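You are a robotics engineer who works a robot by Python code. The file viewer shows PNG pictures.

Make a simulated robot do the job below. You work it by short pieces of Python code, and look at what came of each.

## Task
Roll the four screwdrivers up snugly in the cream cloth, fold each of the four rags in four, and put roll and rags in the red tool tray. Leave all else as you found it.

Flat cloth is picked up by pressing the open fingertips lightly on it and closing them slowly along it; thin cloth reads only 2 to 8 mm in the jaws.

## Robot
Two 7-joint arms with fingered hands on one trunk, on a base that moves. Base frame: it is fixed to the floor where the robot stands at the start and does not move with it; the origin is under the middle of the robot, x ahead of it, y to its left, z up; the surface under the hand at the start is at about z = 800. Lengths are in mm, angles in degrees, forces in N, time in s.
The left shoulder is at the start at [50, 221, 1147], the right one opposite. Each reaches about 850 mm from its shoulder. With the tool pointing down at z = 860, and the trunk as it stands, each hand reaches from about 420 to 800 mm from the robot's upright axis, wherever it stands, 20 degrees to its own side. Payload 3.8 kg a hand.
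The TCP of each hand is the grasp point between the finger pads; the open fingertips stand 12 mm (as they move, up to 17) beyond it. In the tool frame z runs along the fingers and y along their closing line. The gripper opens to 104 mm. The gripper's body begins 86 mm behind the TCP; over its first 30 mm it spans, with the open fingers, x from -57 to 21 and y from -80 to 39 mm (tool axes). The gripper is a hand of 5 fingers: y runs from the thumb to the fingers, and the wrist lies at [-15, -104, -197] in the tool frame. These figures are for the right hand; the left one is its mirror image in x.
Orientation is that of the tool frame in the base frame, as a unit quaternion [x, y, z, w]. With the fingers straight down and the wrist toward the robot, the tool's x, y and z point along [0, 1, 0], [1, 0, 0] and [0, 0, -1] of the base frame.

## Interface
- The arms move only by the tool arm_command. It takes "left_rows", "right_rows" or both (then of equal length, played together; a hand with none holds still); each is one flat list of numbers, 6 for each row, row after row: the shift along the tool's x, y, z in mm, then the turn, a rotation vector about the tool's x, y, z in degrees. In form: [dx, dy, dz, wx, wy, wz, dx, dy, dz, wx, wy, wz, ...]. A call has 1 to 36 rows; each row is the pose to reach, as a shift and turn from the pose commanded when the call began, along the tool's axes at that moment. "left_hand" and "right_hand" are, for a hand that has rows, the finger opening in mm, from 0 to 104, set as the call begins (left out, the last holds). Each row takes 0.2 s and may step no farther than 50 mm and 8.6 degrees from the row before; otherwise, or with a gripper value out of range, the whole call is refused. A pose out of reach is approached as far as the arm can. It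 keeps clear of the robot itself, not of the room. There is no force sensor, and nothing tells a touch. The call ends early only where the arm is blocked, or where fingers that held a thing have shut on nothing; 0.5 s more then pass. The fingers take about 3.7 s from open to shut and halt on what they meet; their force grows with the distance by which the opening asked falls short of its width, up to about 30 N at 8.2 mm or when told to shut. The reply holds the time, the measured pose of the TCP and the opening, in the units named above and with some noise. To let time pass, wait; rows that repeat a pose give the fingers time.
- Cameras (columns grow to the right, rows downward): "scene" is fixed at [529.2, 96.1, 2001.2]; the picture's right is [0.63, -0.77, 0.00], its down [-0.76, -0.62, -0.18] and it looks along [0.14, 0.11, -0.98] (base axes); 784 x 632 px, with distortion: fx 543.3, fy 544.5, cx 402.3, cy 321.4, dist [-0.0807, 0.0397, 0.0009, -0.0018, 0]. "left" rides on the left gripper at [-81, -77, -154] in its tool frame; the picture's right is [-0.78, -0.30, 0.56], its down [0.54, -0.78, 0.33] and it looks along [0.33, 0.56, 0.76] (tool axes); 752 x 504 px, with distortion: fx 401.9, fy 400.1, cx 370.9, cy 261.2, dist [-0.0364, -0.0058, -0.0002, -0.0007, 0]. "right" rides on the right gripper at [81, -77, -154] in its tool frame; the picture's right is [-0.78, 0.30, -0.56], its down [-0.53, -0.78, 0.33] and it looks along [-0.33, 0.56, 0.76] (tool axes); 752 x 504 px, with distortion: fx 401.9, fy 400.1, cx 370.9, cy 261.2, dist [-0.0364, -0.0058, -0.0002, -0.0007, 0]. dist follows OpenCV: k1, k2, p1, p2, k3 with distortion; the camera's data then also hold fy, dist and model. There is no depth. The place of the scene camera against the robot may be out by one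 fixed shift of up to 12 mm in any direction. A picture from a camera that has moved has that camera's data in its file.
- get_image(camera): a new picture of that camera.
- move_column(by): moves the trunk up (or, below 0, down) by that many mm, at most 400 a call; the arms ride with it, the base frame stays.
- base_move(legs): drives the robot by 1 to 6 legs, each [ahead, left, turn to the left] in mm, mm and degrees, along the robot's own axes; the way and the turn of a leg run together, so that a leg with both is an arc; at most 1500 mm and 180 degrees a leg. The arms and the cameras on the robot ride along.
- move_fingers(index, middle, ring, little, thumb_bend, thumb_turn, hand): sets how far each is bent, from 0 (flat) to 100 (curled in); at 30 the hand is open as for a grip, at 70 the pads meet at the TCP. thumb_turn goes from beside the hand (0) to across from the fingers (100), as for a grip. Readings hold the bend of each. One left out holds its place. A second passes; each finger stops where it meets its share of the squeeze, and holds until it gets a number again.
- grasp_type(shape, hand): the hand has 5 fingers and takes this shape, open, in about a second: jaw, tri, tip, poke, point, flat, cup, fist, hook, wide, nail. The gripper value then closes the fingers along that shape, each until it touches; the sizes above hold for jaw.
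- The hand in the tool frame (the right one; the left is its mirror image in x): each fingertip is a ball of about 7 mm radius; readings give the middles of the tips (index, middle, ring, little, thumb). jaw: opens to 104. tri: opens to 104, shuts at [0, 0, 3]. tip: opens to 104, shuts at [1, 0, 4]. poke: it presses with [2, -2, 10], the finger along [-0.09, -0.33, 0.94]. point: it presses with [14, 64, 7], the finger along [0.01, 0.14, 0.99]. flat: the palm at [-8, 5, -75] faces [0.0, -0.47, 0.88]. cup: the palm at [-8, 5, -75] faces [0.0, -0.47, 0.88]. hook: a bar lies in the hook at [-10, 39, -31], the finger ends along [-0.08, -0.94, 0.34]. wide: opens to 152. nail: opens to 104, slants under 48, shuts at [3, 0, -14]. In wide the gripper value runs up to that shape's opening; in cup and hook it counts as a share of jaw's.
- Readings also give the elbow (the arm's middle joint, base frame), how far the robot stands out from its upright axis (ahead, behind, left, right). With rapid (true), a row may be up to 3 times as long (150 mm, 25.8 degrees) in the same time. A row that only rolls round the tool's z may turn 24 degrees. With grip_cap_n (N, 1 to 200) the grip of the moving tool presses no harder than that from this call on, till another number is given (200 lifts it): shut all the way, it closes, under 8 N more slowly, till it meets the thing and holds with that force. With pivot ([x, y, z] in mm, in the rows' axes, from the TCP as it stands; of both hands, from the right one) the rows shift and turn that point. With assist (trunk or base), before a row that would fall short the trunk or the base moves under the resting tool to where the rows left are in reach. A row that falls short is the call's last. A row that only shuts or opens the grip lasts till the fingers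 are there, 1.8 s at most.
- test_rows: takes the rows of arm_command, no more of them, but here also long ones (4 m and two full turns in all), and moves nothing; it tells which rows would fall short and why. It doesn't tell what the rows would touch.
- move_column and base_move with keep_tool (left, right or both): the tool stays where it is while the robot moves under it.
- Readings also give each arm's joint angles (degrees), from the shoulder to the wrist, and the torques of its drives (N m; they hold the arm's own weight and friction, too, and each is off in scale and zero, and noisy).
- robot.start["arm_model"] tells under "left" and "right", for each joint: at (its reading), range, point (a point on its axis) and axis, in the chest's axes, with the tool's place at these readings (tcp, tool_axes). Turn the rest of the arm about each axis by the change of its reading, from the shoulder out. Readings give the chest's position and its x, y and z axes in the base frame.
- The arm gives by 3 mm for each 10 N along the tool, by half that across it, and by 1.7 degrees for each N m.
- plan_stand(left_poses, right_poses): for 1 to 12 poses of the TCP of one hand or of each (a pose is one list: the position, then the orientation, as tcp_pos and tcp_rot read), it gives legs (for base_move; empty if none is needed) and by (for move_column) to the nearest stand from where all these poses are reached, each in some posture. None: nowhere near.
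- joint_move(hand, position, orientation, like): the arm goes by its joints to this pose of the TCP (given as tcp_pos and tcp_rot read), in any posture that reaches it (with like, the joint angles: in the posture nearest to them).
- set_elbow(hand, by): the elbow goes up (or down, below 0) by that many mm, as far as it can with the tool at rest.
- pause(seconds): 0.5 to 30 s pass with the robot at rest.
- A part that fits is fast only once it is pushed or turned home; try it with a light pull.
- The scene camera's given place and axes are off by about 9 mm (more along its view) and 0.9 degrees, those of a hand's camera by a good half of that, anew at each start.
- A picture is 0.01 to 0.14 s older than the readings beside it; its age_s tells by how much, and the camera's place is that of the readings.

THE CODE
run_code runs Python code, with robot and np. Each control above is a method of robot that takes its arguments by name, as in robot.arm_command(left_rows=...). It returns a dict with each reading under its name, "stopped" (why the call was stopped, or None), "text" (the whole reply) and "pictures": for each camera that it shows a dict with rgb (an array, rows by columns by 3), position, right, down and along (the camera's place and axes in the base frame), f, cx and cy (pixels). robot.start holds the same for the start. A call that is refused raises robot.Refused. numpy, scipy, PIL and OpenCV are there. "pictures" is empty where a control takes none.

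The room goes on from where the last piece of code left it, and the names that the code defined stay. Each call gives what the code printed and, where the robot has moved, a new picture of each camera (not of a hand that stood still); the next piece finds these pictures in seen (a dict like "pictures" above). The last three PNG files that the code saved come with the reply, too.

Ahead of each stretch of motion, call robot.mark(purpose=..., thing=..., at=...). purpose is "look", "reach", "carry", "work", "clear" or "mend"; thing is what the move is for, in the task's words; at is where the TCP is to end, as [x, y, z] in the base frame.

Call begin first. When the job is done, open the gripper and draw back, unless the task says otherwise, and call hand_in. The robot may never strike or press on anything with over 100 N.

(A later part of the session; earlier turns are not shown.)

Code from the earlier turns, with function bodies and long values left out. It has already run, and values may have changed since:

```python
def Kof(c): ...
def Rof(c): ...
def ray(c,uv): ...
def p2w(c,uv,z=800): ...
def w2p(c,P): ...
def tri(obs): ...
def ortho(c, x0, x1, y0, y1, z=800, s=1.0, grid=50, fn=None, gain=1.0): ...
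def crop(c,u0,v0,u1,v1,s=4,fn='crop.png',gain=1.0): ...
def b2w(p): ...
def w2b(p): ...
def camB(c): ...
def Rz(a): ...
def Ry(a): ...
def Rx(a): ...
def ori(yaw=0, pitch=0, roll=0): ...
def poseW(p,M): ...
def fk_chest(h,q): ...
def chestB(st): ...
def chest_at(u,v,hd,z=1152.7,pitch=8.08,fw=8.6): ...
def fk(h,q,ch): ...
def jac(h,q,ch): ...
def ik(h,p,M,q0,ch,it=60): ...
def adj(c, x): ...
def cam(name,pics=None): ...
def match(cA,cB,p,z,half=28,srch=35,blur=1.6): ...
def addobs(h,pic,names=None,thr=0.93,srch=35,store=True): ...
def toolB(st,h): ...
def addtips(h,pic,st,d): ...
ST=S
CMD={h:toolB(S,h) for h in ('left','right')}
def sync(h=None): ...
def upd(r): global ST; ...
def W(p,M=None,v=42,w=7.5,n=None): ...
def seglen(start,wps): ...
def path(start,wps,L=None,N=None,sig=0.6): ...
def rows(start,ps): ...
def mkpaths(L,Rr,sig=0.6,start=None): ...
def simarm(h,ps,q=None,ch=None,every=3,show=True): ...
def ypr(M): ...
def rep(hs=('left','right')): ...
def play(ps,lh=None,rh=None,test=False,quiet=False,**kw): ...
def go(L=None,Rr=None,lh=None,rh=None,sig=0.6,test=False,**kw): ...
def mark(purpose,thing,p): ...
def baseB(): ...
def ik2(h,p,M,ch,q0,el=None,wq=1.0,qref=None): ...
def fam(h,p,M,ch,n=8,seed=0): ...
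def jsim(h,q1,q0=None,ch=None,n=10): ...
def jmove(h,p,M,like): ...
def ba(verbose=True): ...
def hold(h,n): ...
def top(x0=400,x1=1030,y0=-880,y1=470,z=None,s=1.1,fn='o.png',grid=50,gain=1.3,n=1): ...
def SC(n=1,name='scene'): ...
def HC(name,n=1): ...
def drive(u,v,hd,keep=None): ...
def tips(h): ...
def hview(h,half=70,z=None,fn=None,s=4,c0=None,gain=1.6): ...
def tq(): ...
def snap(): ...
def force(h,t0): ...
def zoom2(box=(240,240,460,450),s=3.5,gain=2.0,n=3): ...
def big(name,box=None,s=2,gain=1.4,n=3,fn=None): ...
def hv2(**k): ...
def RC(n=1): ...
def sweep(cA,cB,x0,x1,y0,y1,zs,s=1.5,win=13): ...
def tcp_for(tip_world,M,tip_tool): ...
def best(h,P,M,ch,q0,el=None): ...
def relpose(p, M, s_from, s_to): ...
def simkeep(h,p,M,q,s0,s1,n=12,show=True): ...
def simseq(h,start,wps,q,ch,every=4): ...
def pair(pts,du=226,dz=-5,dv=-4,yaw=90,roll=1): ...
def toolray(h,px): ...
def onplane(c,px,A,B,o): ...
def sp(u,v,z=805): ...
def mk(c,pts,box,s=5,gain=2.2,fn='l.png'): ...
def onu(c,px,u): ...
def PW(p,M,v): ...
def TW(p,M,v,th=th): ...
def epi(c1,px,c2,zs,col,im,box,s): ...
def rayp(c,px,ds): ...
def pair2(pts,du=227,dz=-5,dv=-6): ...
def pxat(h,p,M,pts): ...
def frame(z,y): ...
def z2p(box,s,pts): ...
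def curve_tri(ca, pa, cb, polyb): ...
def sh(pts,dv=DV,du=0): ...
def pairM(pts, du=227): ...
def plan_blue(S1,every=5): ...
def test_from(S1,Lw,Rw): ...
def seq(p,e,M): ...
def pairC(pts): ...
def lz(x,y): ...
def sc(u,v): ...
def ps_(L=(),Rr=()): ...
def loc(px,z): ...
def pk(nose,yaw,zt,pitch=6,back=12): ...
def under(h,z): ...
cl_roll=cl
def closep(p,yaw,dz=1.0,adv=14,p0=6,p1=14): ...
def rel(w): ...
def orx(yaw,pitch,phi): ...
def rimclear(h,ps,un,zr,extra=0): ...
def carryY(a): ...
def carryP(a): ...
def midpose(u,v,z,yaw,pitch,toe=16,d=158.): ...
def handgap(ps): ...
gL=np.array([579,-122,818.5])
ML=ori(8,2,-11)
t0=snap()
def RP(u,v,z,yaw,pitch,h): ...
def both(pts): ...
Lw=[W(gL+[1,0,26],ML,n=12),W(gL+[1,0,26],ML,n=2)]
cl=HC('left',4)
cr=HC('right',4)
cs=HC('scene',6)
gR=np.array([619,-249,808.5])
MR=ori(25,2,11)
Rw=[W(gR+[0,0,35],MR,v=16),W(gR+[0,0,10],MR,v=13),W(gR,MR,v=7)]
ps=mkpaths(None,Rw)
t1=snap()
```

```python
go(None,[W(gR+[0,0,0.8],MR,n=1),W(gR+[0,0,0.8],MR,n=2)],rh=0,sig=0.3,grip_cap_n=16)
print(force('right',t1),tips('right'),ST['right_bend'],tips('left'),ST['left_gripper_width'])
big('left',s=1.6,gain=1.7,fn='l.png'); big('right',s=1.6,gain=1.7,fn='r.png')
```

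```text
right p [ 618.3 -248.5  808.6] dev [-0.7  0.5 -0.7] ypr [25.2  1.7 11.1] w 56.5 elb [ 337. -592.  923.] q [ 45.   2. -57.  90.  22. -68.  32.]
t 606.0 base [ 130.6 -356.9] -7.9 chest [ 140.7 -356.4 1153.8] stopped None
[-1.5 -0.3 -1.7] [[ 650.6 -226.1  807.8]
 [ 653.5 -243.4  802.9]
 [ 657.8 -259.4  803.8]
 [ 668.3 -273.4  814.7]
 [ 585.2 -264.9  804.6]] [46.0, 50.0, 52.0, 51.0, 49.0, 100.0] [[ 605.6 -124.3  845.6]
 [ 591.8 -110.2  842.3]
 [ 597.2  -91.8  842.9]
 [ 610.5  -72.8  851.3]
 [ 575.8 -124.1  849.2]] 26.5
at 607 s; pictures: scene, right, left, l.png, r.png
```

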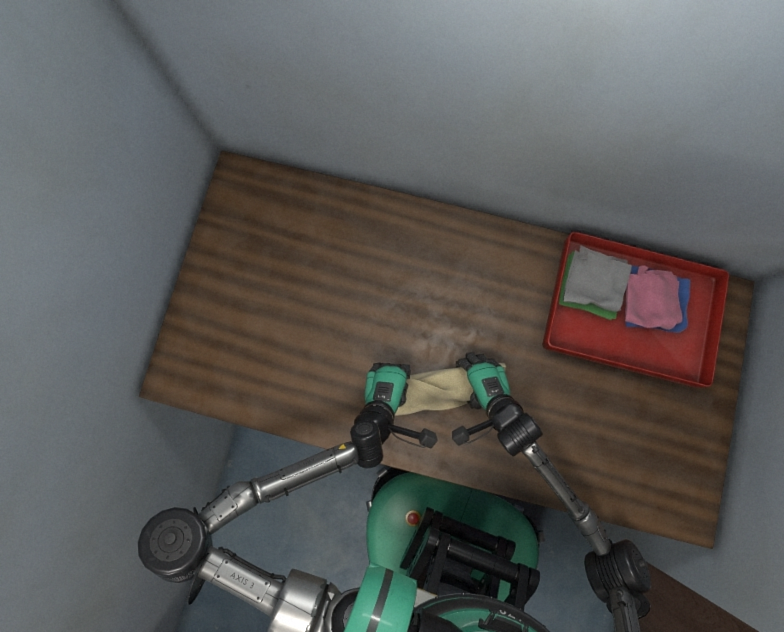

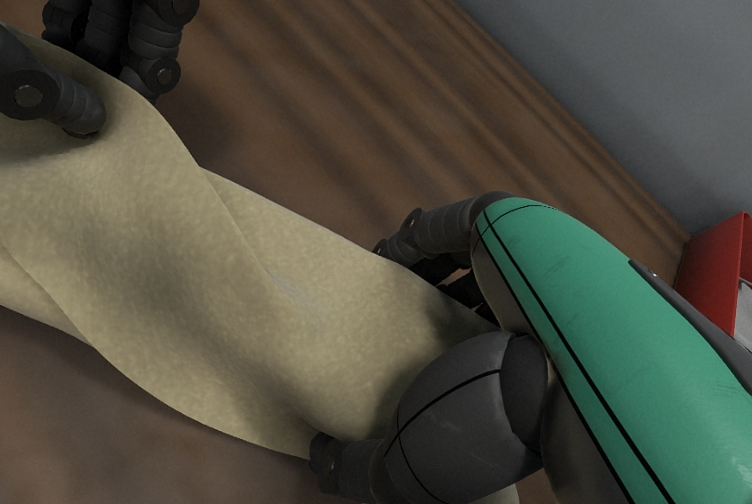

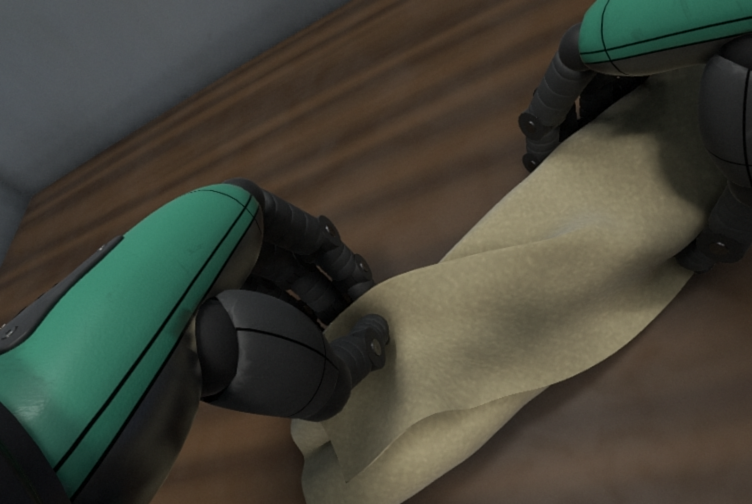

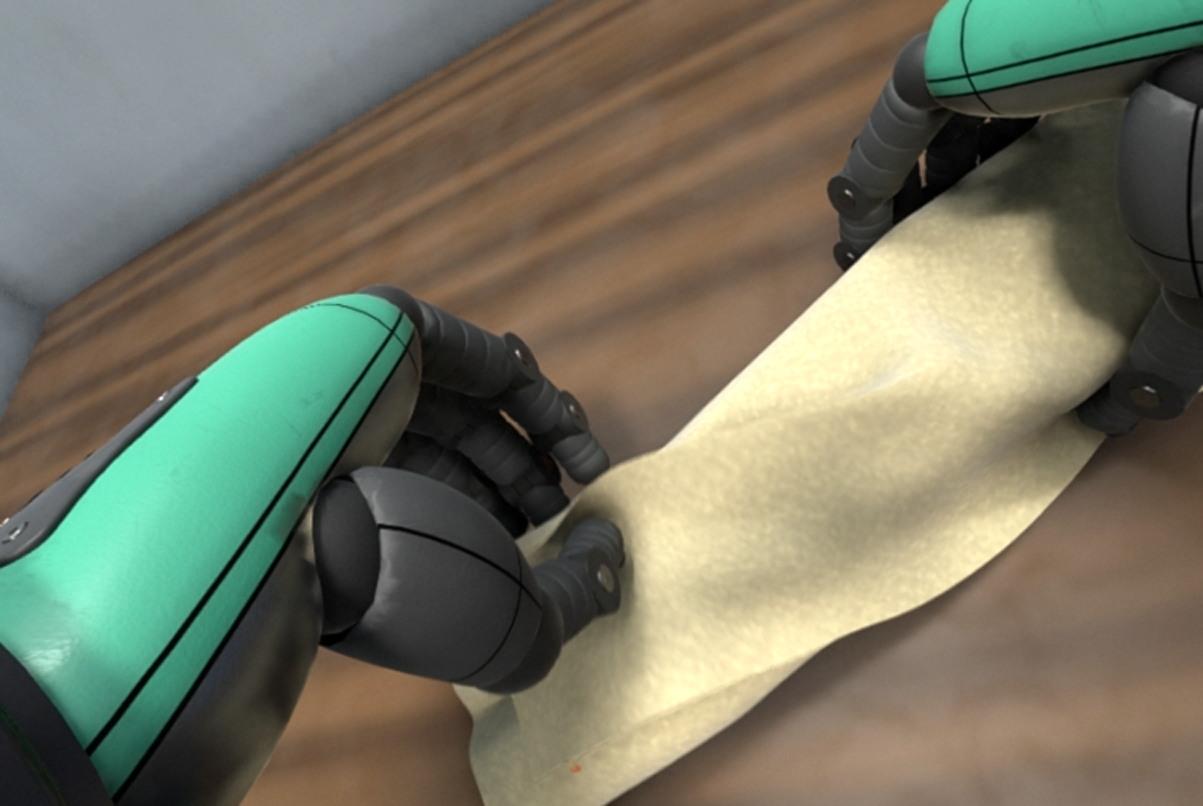

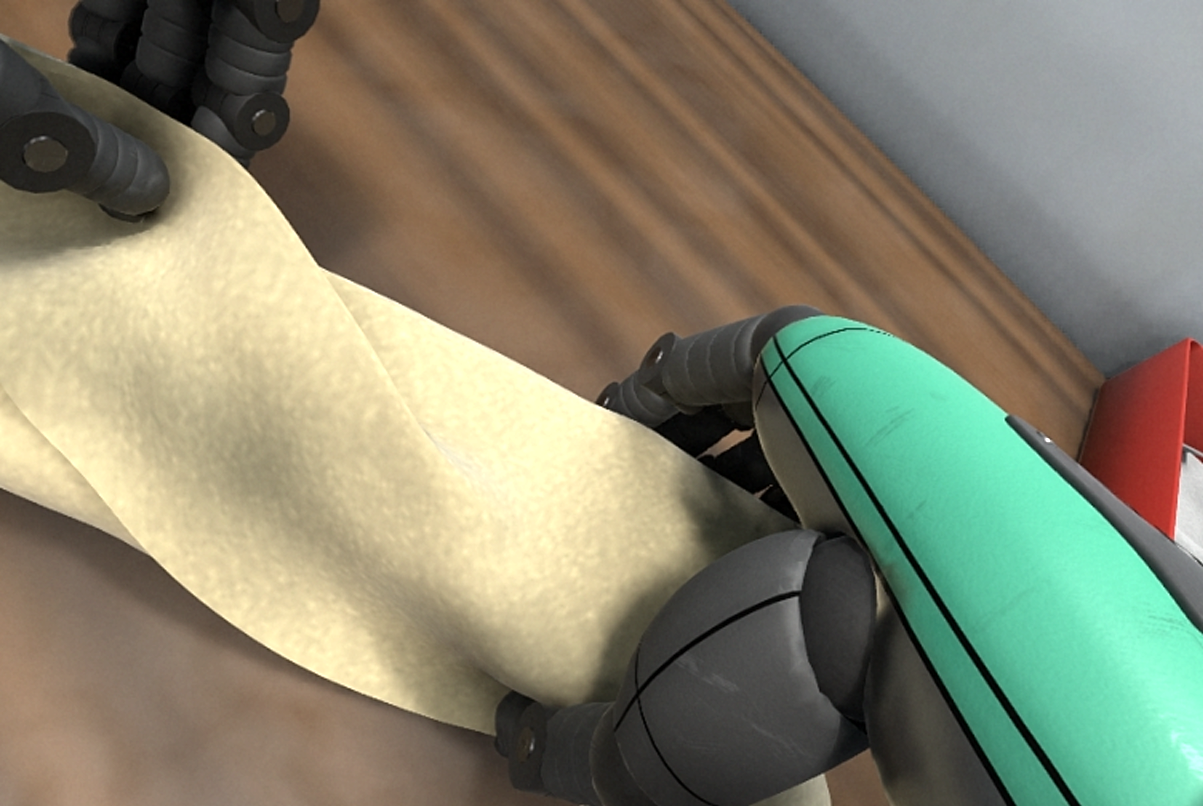

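```python
r=robot.get_image(camera='left'); print([k for k in r if k!='pictures'])
cl=HC('left',5); cr=HC('right',5); cs=HC('scene',8)
mk(cl,[],(250,150,752,504),s=2.6,gain=1.7,fn='l.png'); mk(cr,[],(0,0,460,504),s=2.3,gain=1.7,fn='r.png'); ortho(cs,470,730,-380,-10,z=825,s=3.4,gain=1.35,fn='o.png')
for z in (820,830,840): print(z,p2w(cl,np.array([(360,480),(345,484),(440,415),(550,385),(380,503),(305,500),(293,420),(440,262)],float),z).round().tolist())
```

```text
['stopped', 'text', 'taken']
820 [[527.0, -94.0, 820.0], [527.0, -86.0, 820.0], [546.0, -138.0, 820.0], [546.0, -188.0, 820.0], [516.0, -102.0, 820.0], [524.0, -64.0, 820.0], [562.0, -60.0, 820.0], [623.0, -158.0, 820.0]]
830 [[526.0, -98.0, 830.0], [526.0, -91.0, 830.0], [544.0, -140.0, 830.0], [544.0, -187.0, 830.0], [516.0, -106.0, 830.0], [523.0, -70.0, 830.0], [560.0, -66.0, 830.0], [617.0, -160.0, 830.0]]
840 [[525.0, -103.0, 840.0], [525.0, -96.0, 840.0], [542.0, -143.0, 840.0], [542.0, -187.0, 840.0], [515.0, -110.0, 840.0], [522.0, -76.0, 840.0], [557.0, -73.0, 840.0], [610.0, -161.0, 840.0]]
at 607 s; pictures: l.png, r.png, o.png
```

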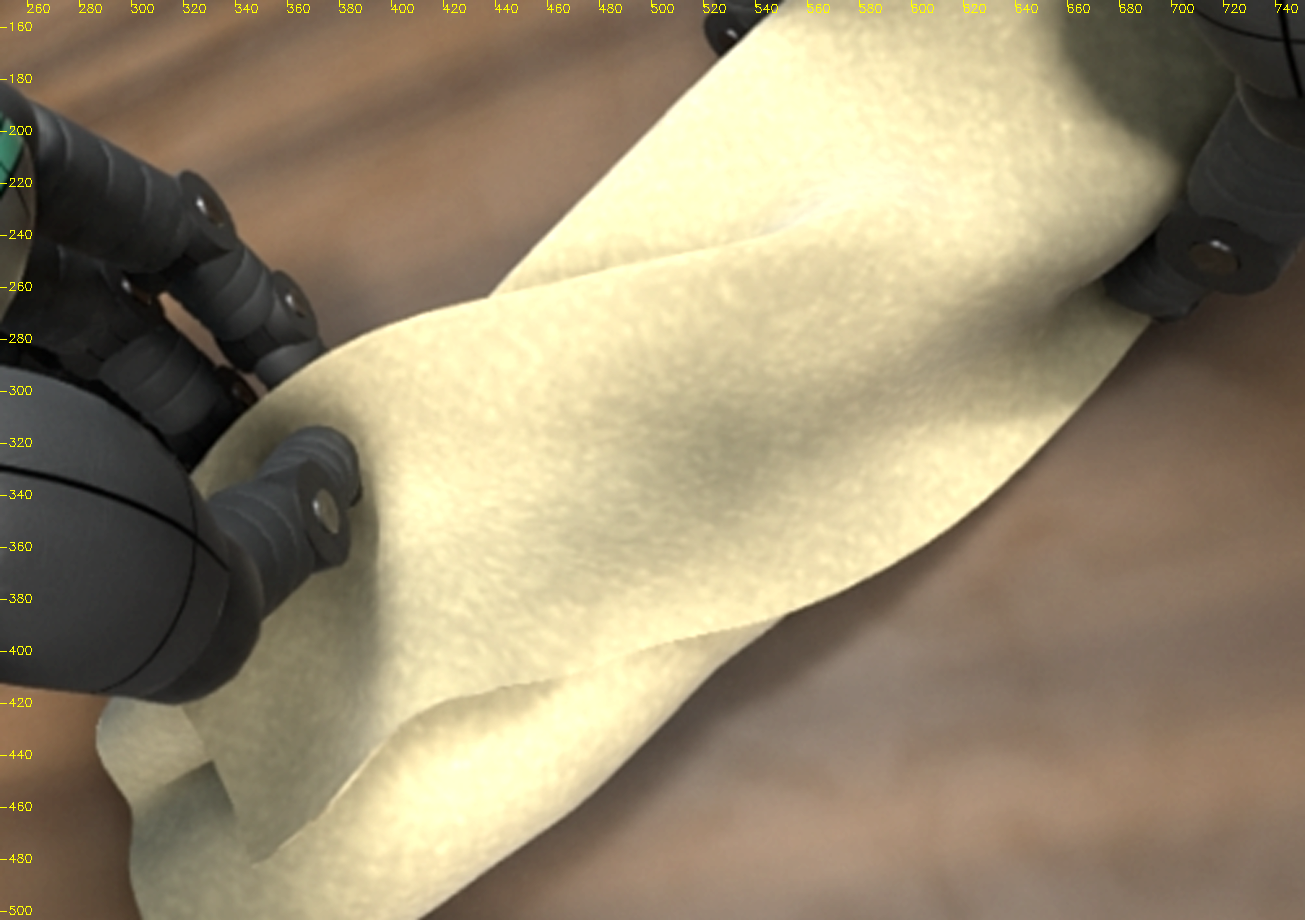

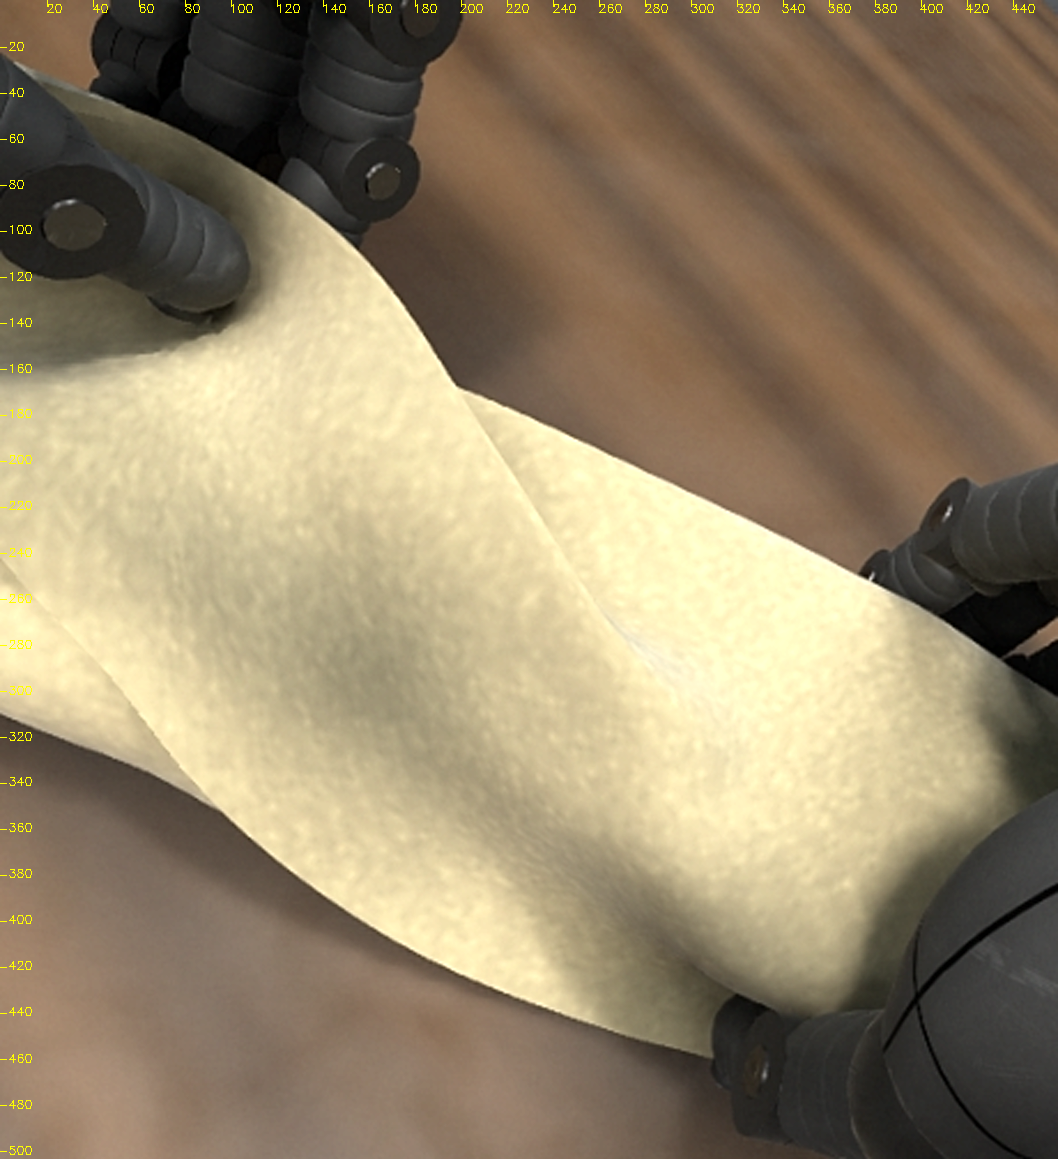

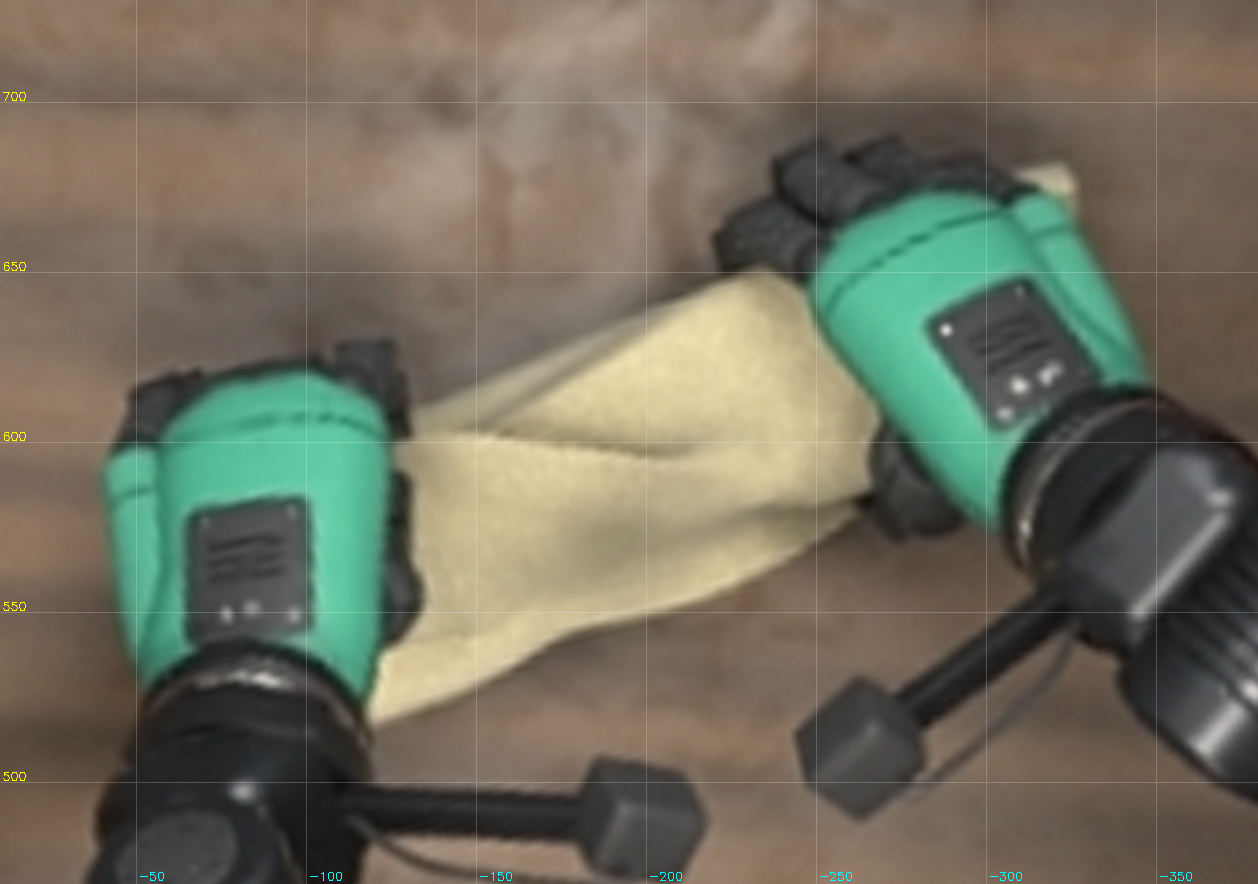

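```python
t2=snap()
Lw=[W((574,-123,849),ML,v=6),W((548,-127,848),ML,v=7)]
ps=mkpaths(Lw,None); print(handgap(ps)); simarm('left',ps['left'],every=3); play(ps,test=True)
mark('mend','cream cloth',Lw[-1]['p'])
play(ps); print(force('left',t2),tips('left'),ST['right_gripper_width'])
cl=HC('left',5); cr=HC('right',5); cs=HC('scene',8)
mk(cl,[],(250,150,752,504),s=2.6,gain=1.6,fn='l.png'); mk(cr,[],(0,0,460,504),s=2.3,gain=1.6,fn='r.png'); ortho(cs,470,730,-380,-10,z=825,s=3.4,gain=1.35,fn='o.png');
```

```text
[28. 30. 32. 33. 36. 38. 39.]
left 0 [ 577.7 -122.4  846.2] q [ 60.  95. -77. 138.  32. -49.  87.] err 0.0 0.0 elb [ 259.  146. 1150.] wr [ 460.  -86. 1033.]
left 3 [ 562.5 -124.8  848.6] q [ 59.  97. -78. 141.  31. -49.  89.] err 0.1 0.0 elb [ 250.  148. 1156.] wr [ 445.  -88. 1036.]
left 5 [ 551.3 -126.5  848.1] q [ 62.  98. -81. 142.  30. -49.  89.] err 3.2 0.6 elb [ 245.  148. 1158.] wr [ 439.  -88. 1035.]
left 6 [ 548. -127.  848.] q [ 65.  98. -85. 142.  31. -49.  88.] err 5.2 1.0 elb [ 244.  149. 1156.] wr [ 438.  -87. 1034.]
7 rows: every row is in reach
left fingertips at the last pose, as now bent (base frame): [[567.0, 124.0, 848.0], [549.0, 131.0, 840.0], [541.0, 146.0, 843.0], [552.0, 173.0, 853.0], [552.0, 117.0, 851.0]]
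left p [ 549.6 -126.7  851.3] dev [1.6 0.3 3.3] ypr [  8.    2.5 -10.9] w 6.8 elb [ 242.  149. 1163.] q [ 58.  99. -78. 144.  28. -50.  91.]
t 609.2 base [ 130.6 -356.9] -7.9 chest [ 140.4 -356.5 1153.8] stopped None
[ 0.9 -0.4  4.5] [[ 567.5 -130.5  850.7]
 [ 552.1 -116.1  842.5]
 [ 551.2  -98.5  846.3]
 [ 569.5  -79.8  856.6]
 [ 553.  -129.8  854.3]] 50.0
at 609 s; pictures: scene, right, left, l.png, r.png, o.png
```

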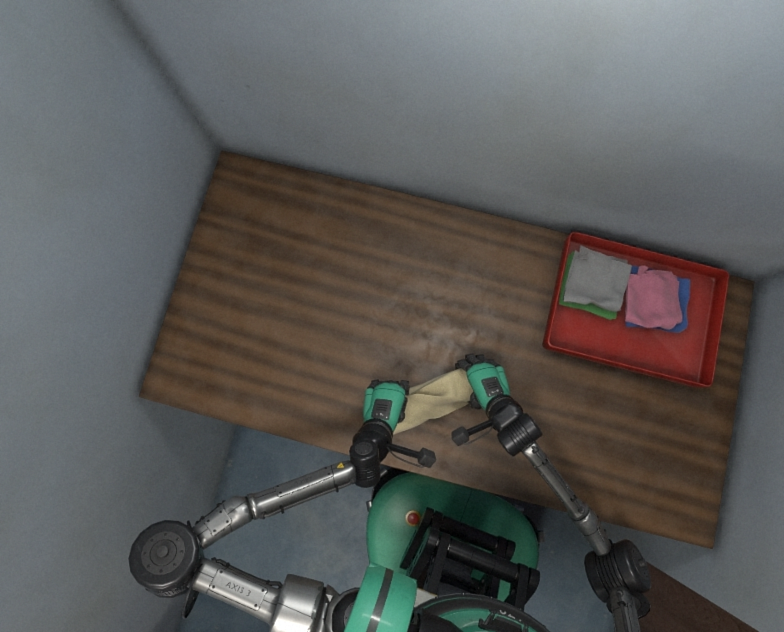

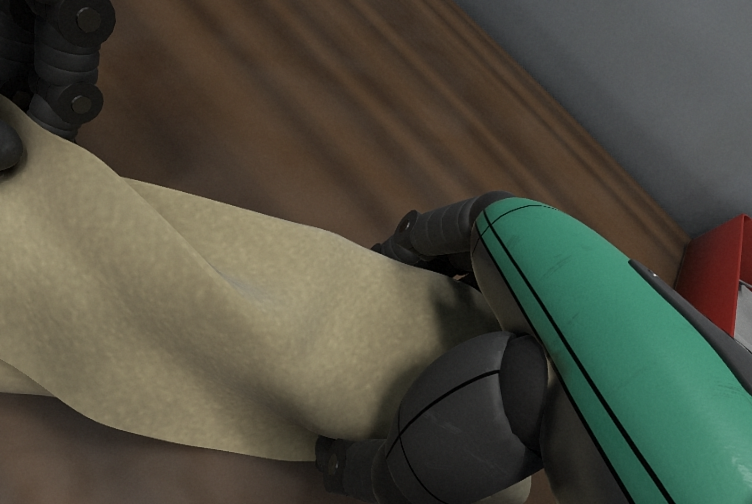

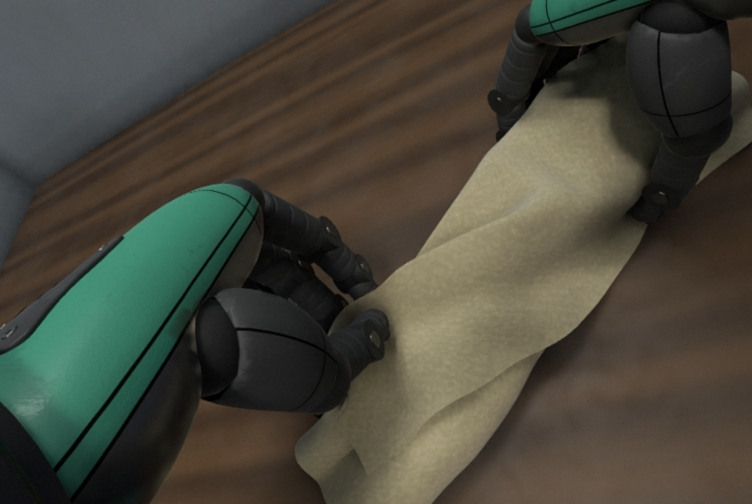

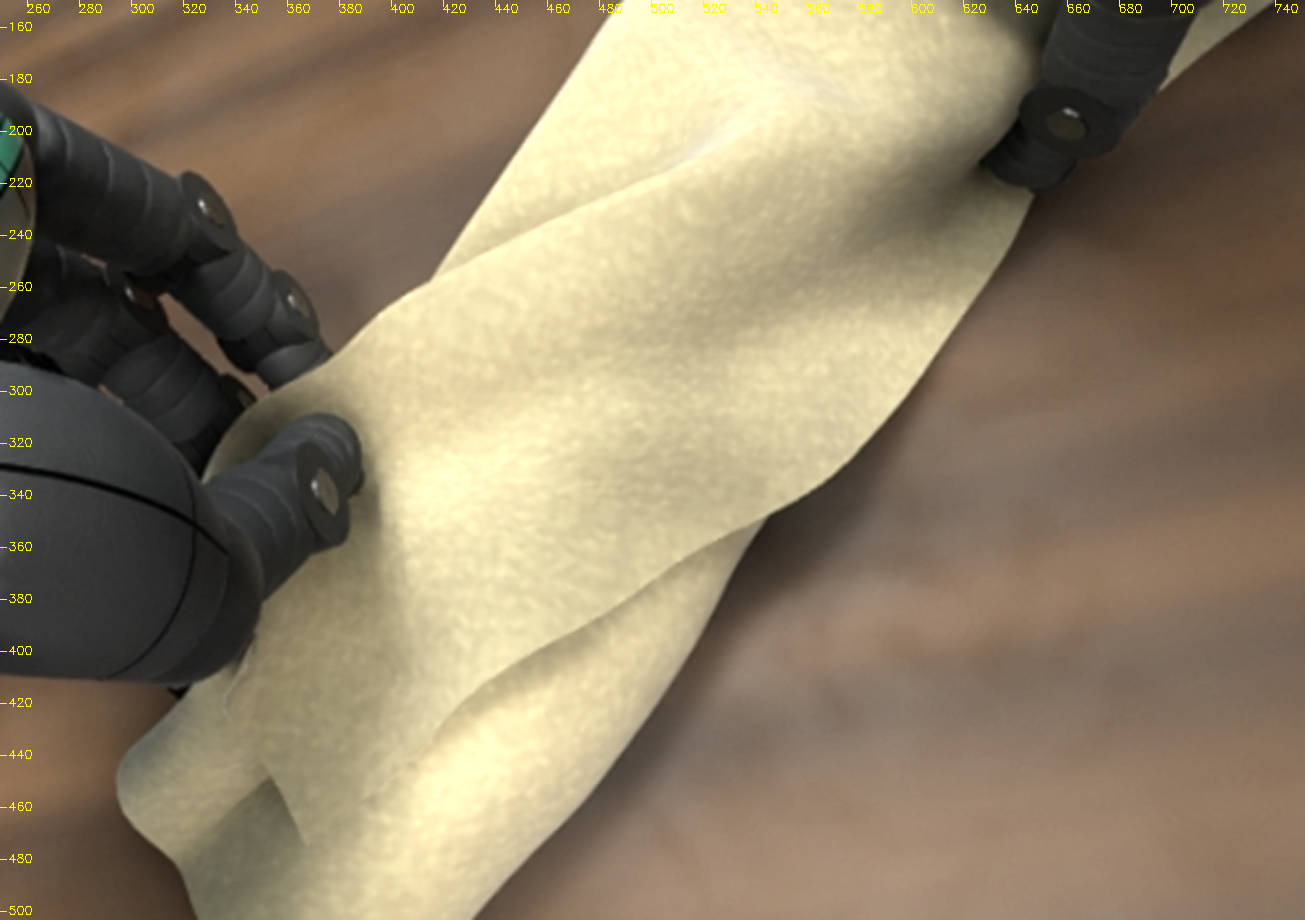

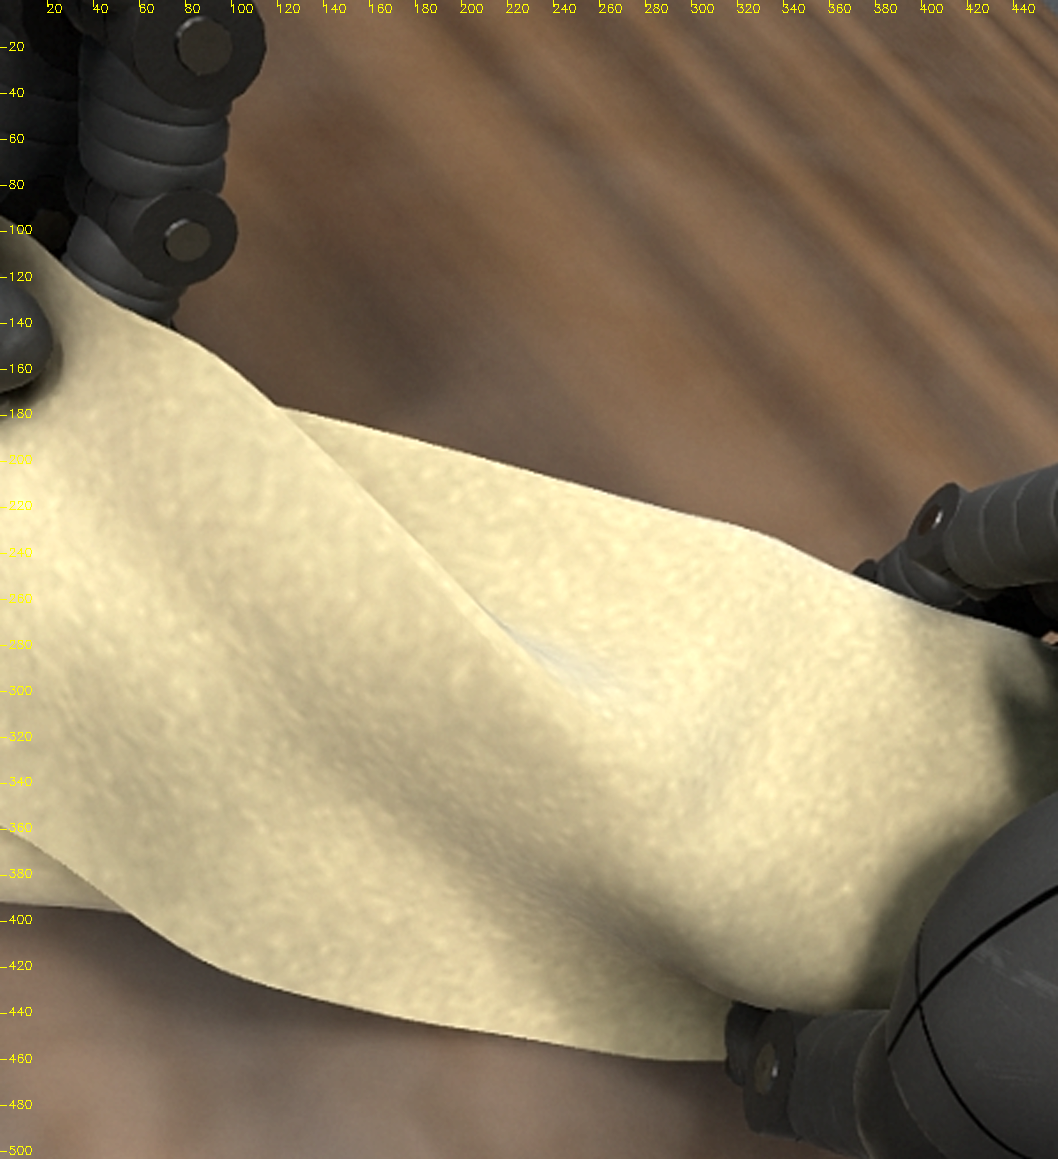

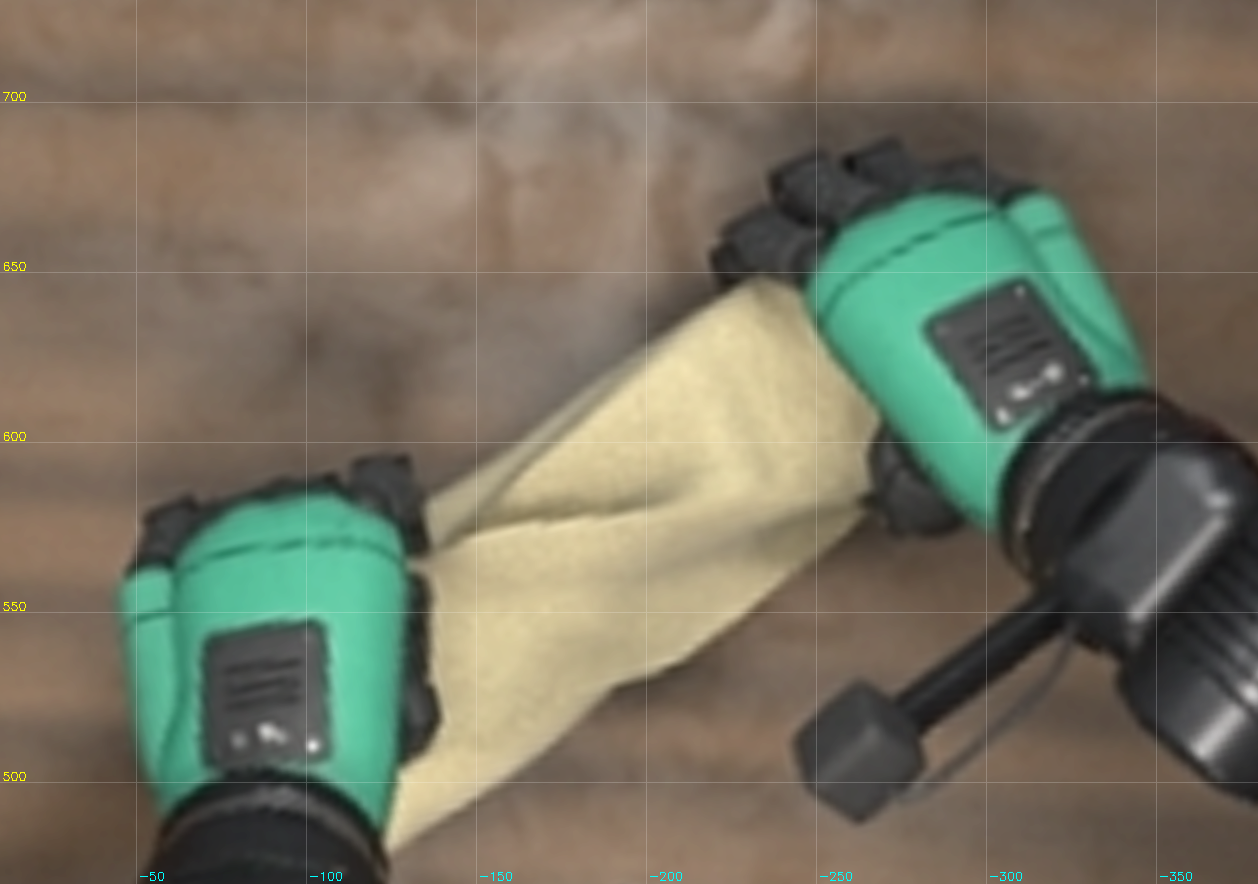

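```python
mark('mend','roll',CMD['left'][0])
r=upd(robot.move_column(by=60,keep_tool='both')); print(r['stopped']); rep(); sync()
print(tips('left'),ST['left_bend'],tips('right'),ST['right_bend'],chestB(ST)[0],ST['chest axes'])
cl=HC('left',5); cr=HC('right',5); cs=HC('scene',8)
for z in (820,835,850): print(z,p2w(cl,np.array([(365,473),(430,420),(545,348),(435,500),(500,425),(545,350),(417,255),(345,305)],float),z).round().tolist())
ortho(cl,440,700,-330,-40,z=835,s=4,gain=1.5,fn='l.png'); ortho(cs,440,700,-330,-40,z=830,s=4,gain=1.35,fn='o.png');
```

```text
None
left p [ 549.8 -126.9  850.7] dev [1.8 0.1 2.7] ypr [  8.    2.3 -10.9] w 5.0 elb [ 259.  144. 1190.] q [ 52.  89. -84. 134.  17. -48.  97.]
right p [ 617.8 -249.   808.8] dev [-1.2 -0.  -0.5] ypr [25.5  1.8 10.9] w 49.8 elb [ 318. -586.  983.] q [ 41.   1. -60.  79.  23. -57.  30.]
t 610.9 base [ 130.6 -356.9] -7.9 chest [ 123.4 -353.9 1213.4] stopped None
[[ 567.8 -130.7  850. ]
 [ 551.4 -115.8  843.6]
 [ 550.   -98.7  846.3]
 [ 563.7  -80.   854.9]
 [ 553.1 -130.1  852.4]] [63.0, 70.0, 71.0, 62.0, 75.0, 100.0] [[ 643.7 -227.9  807.9]
 [ 646.6 -247.   804.8]
 [ 654.1 -260.2  804.9]
 [ 669.3 -273.1  814.2]
 [ 587.  -268.3  805.2]] [51.0, 55.0, 54.0, 49.0, 51.0, 100.0] [ 123.4 -353.9 1213.4] [[0.9518, 0.2964, -0.0789], [-0.2973, 0.9548, -0.0001], [0.0753, 0.0235, 0.9969]]
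820 [[498.0, -100.0, 820.0], [513.0, -137.0, 820.0], [530.0, -197.0, 820.0], [481.0, -131.0, 820.0], [504.0, -167.0, 820.0], [529.0, -196.0, 820.0], [602.0, -152.0, 820.0], [587.0, -102.0, 820.0]]
835 [[496.0, -107.0, 835.0], [510.0, -141.0, 835.0], [526.0, -196.0, 835.0], [480.0, -135.0, 835.0], [501.0, -168.0, 835.0], [525.0, -196.0, 835.0], [592.0, -154.0, 835.0], [579.0, -109.0, 835.0]]
850 [[494.0, -114.0, 850.0], [507.0, -145.0, 850.0], [522.0, -195.0, 850.0], [480.0, -140.0, 850.0], [499.0, -170.0, 850.0], [521.0, -195.0, 850.0], [582.0, -157.0, 850.0], [570.0, -116.0, 850.0]]
at 611 s; pictures: scene, l.png, o.png
```

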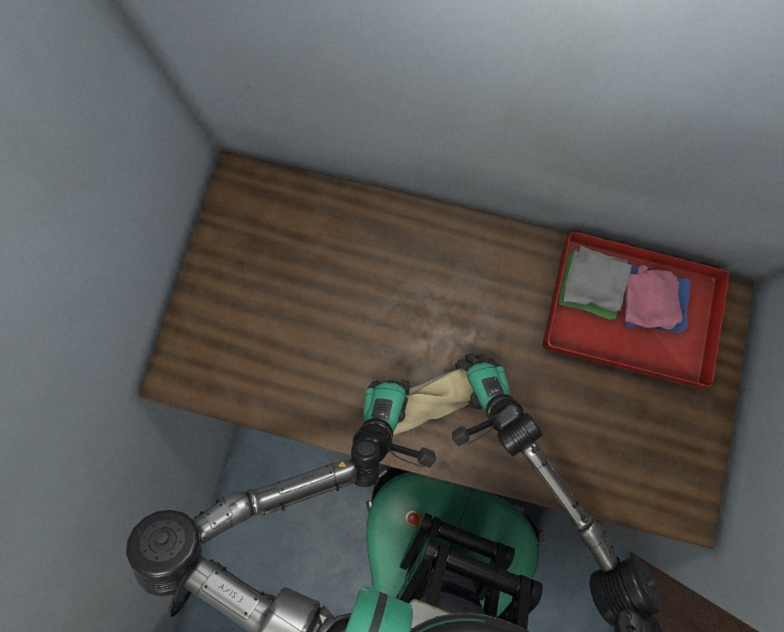

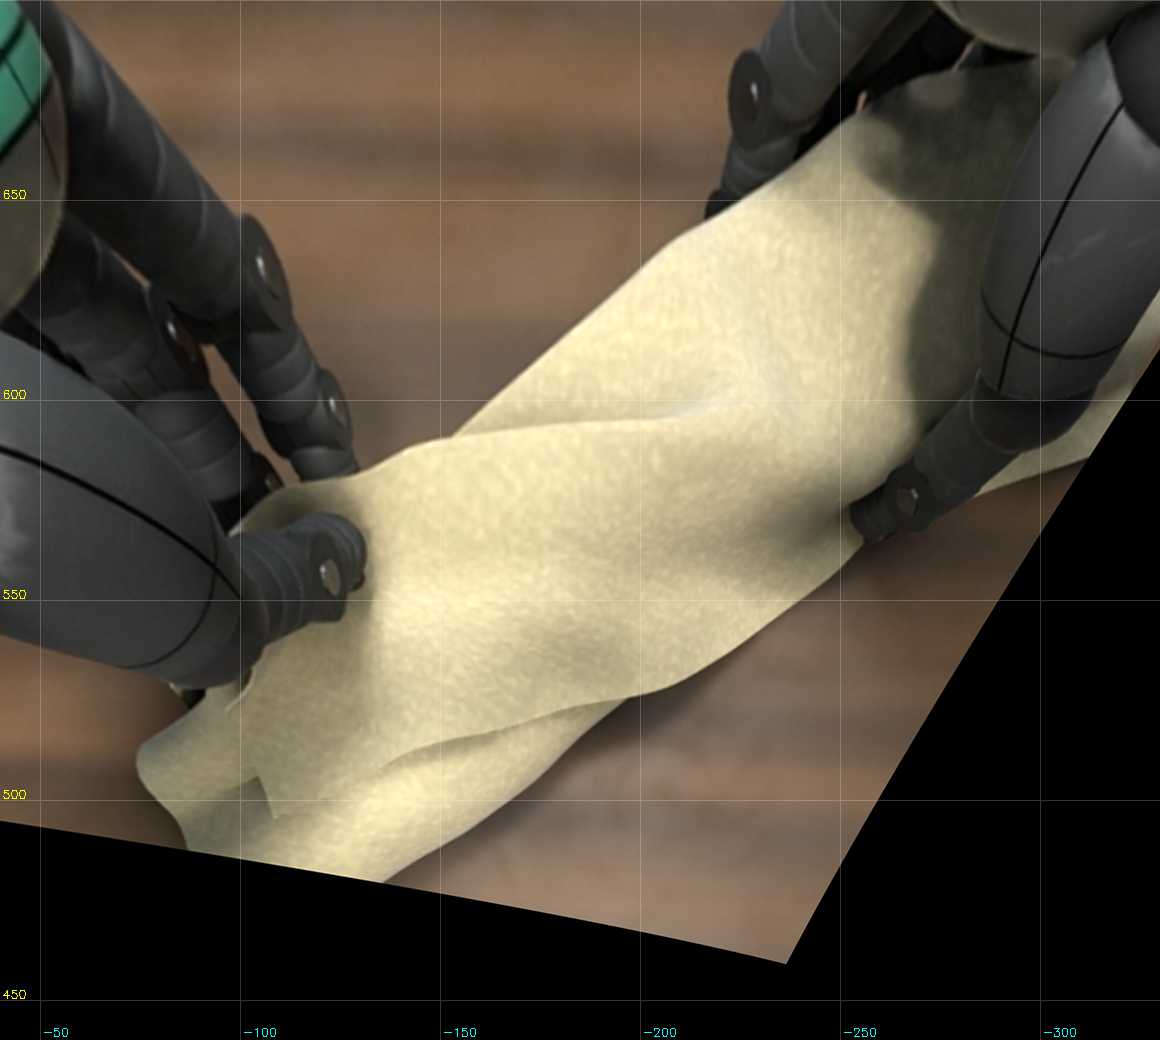

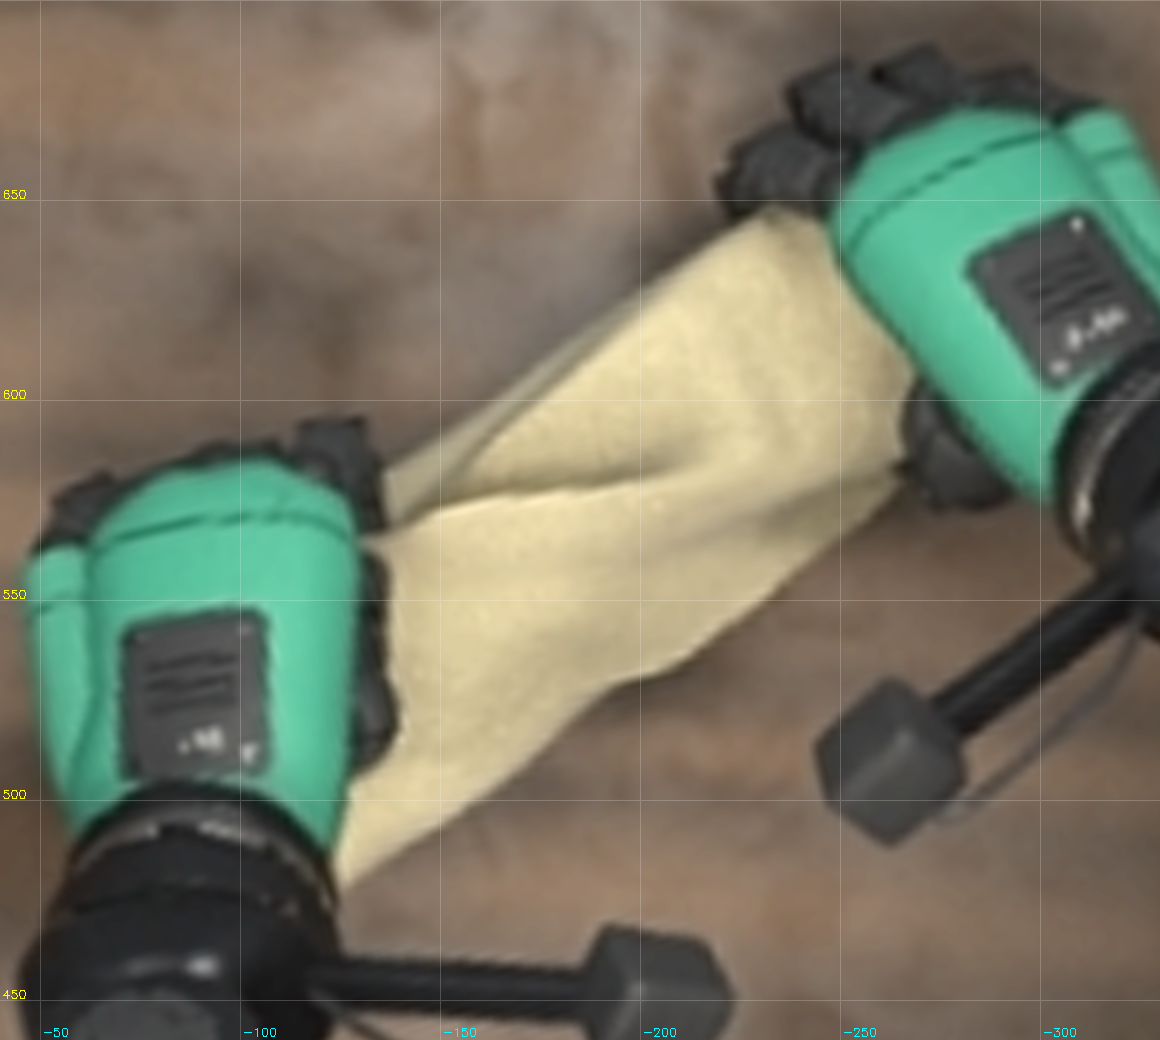

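```python
mark('mend','cream cloth',CMD['left'][0])
r=upd(robot.move_fingers(thumb_bend=32,hand='left')); print(r['stopped']); rep(('left',)); print(tips('left'),ST['left_bend'],force('left',t2))
cl=HC('left',5); cr=HC('right',5); cs=HC('scene',8)
mk(cl,[],(250,150,752,504),s=2.6,gain=1.6,fn='l.png'); mk(cr,[],(0,0,460,504),s=2.3,gain=1.6,fn='r.png'); ortho(cs,440,700,-330,-40,z=830,s=4,gain=1.35,fn='o.png');
```

```text
None
left p [ 550.  -127.1  850.9] dev [ 0.2 -0.2  0.2] ypr [  8.    2.3 -10.9] w 48.5 elb [ 259.  144. 1190.] q [ 52.  89. -84. 134.  17. -48.  97.]
t 612.3 base [ 130.6 -356.9] -7.9 chest [ 123.4 -354.1 1213.4] stopped None
[[ 560.6 -131.8  851.2]
 [ 546.7 -116.7  845. ]
 [ 550.2  -99.   846.5]
 [ 563.1  -80.9  855.6]
 [ 497.4 -126.7  845.3]] [71.0, 72.0, 71.0, 62.0, 35.0, 100.0] [ 2.5 -0.9  1.2]
at 613 s; pictures: scene, left, l.png, r.png, o.png
```

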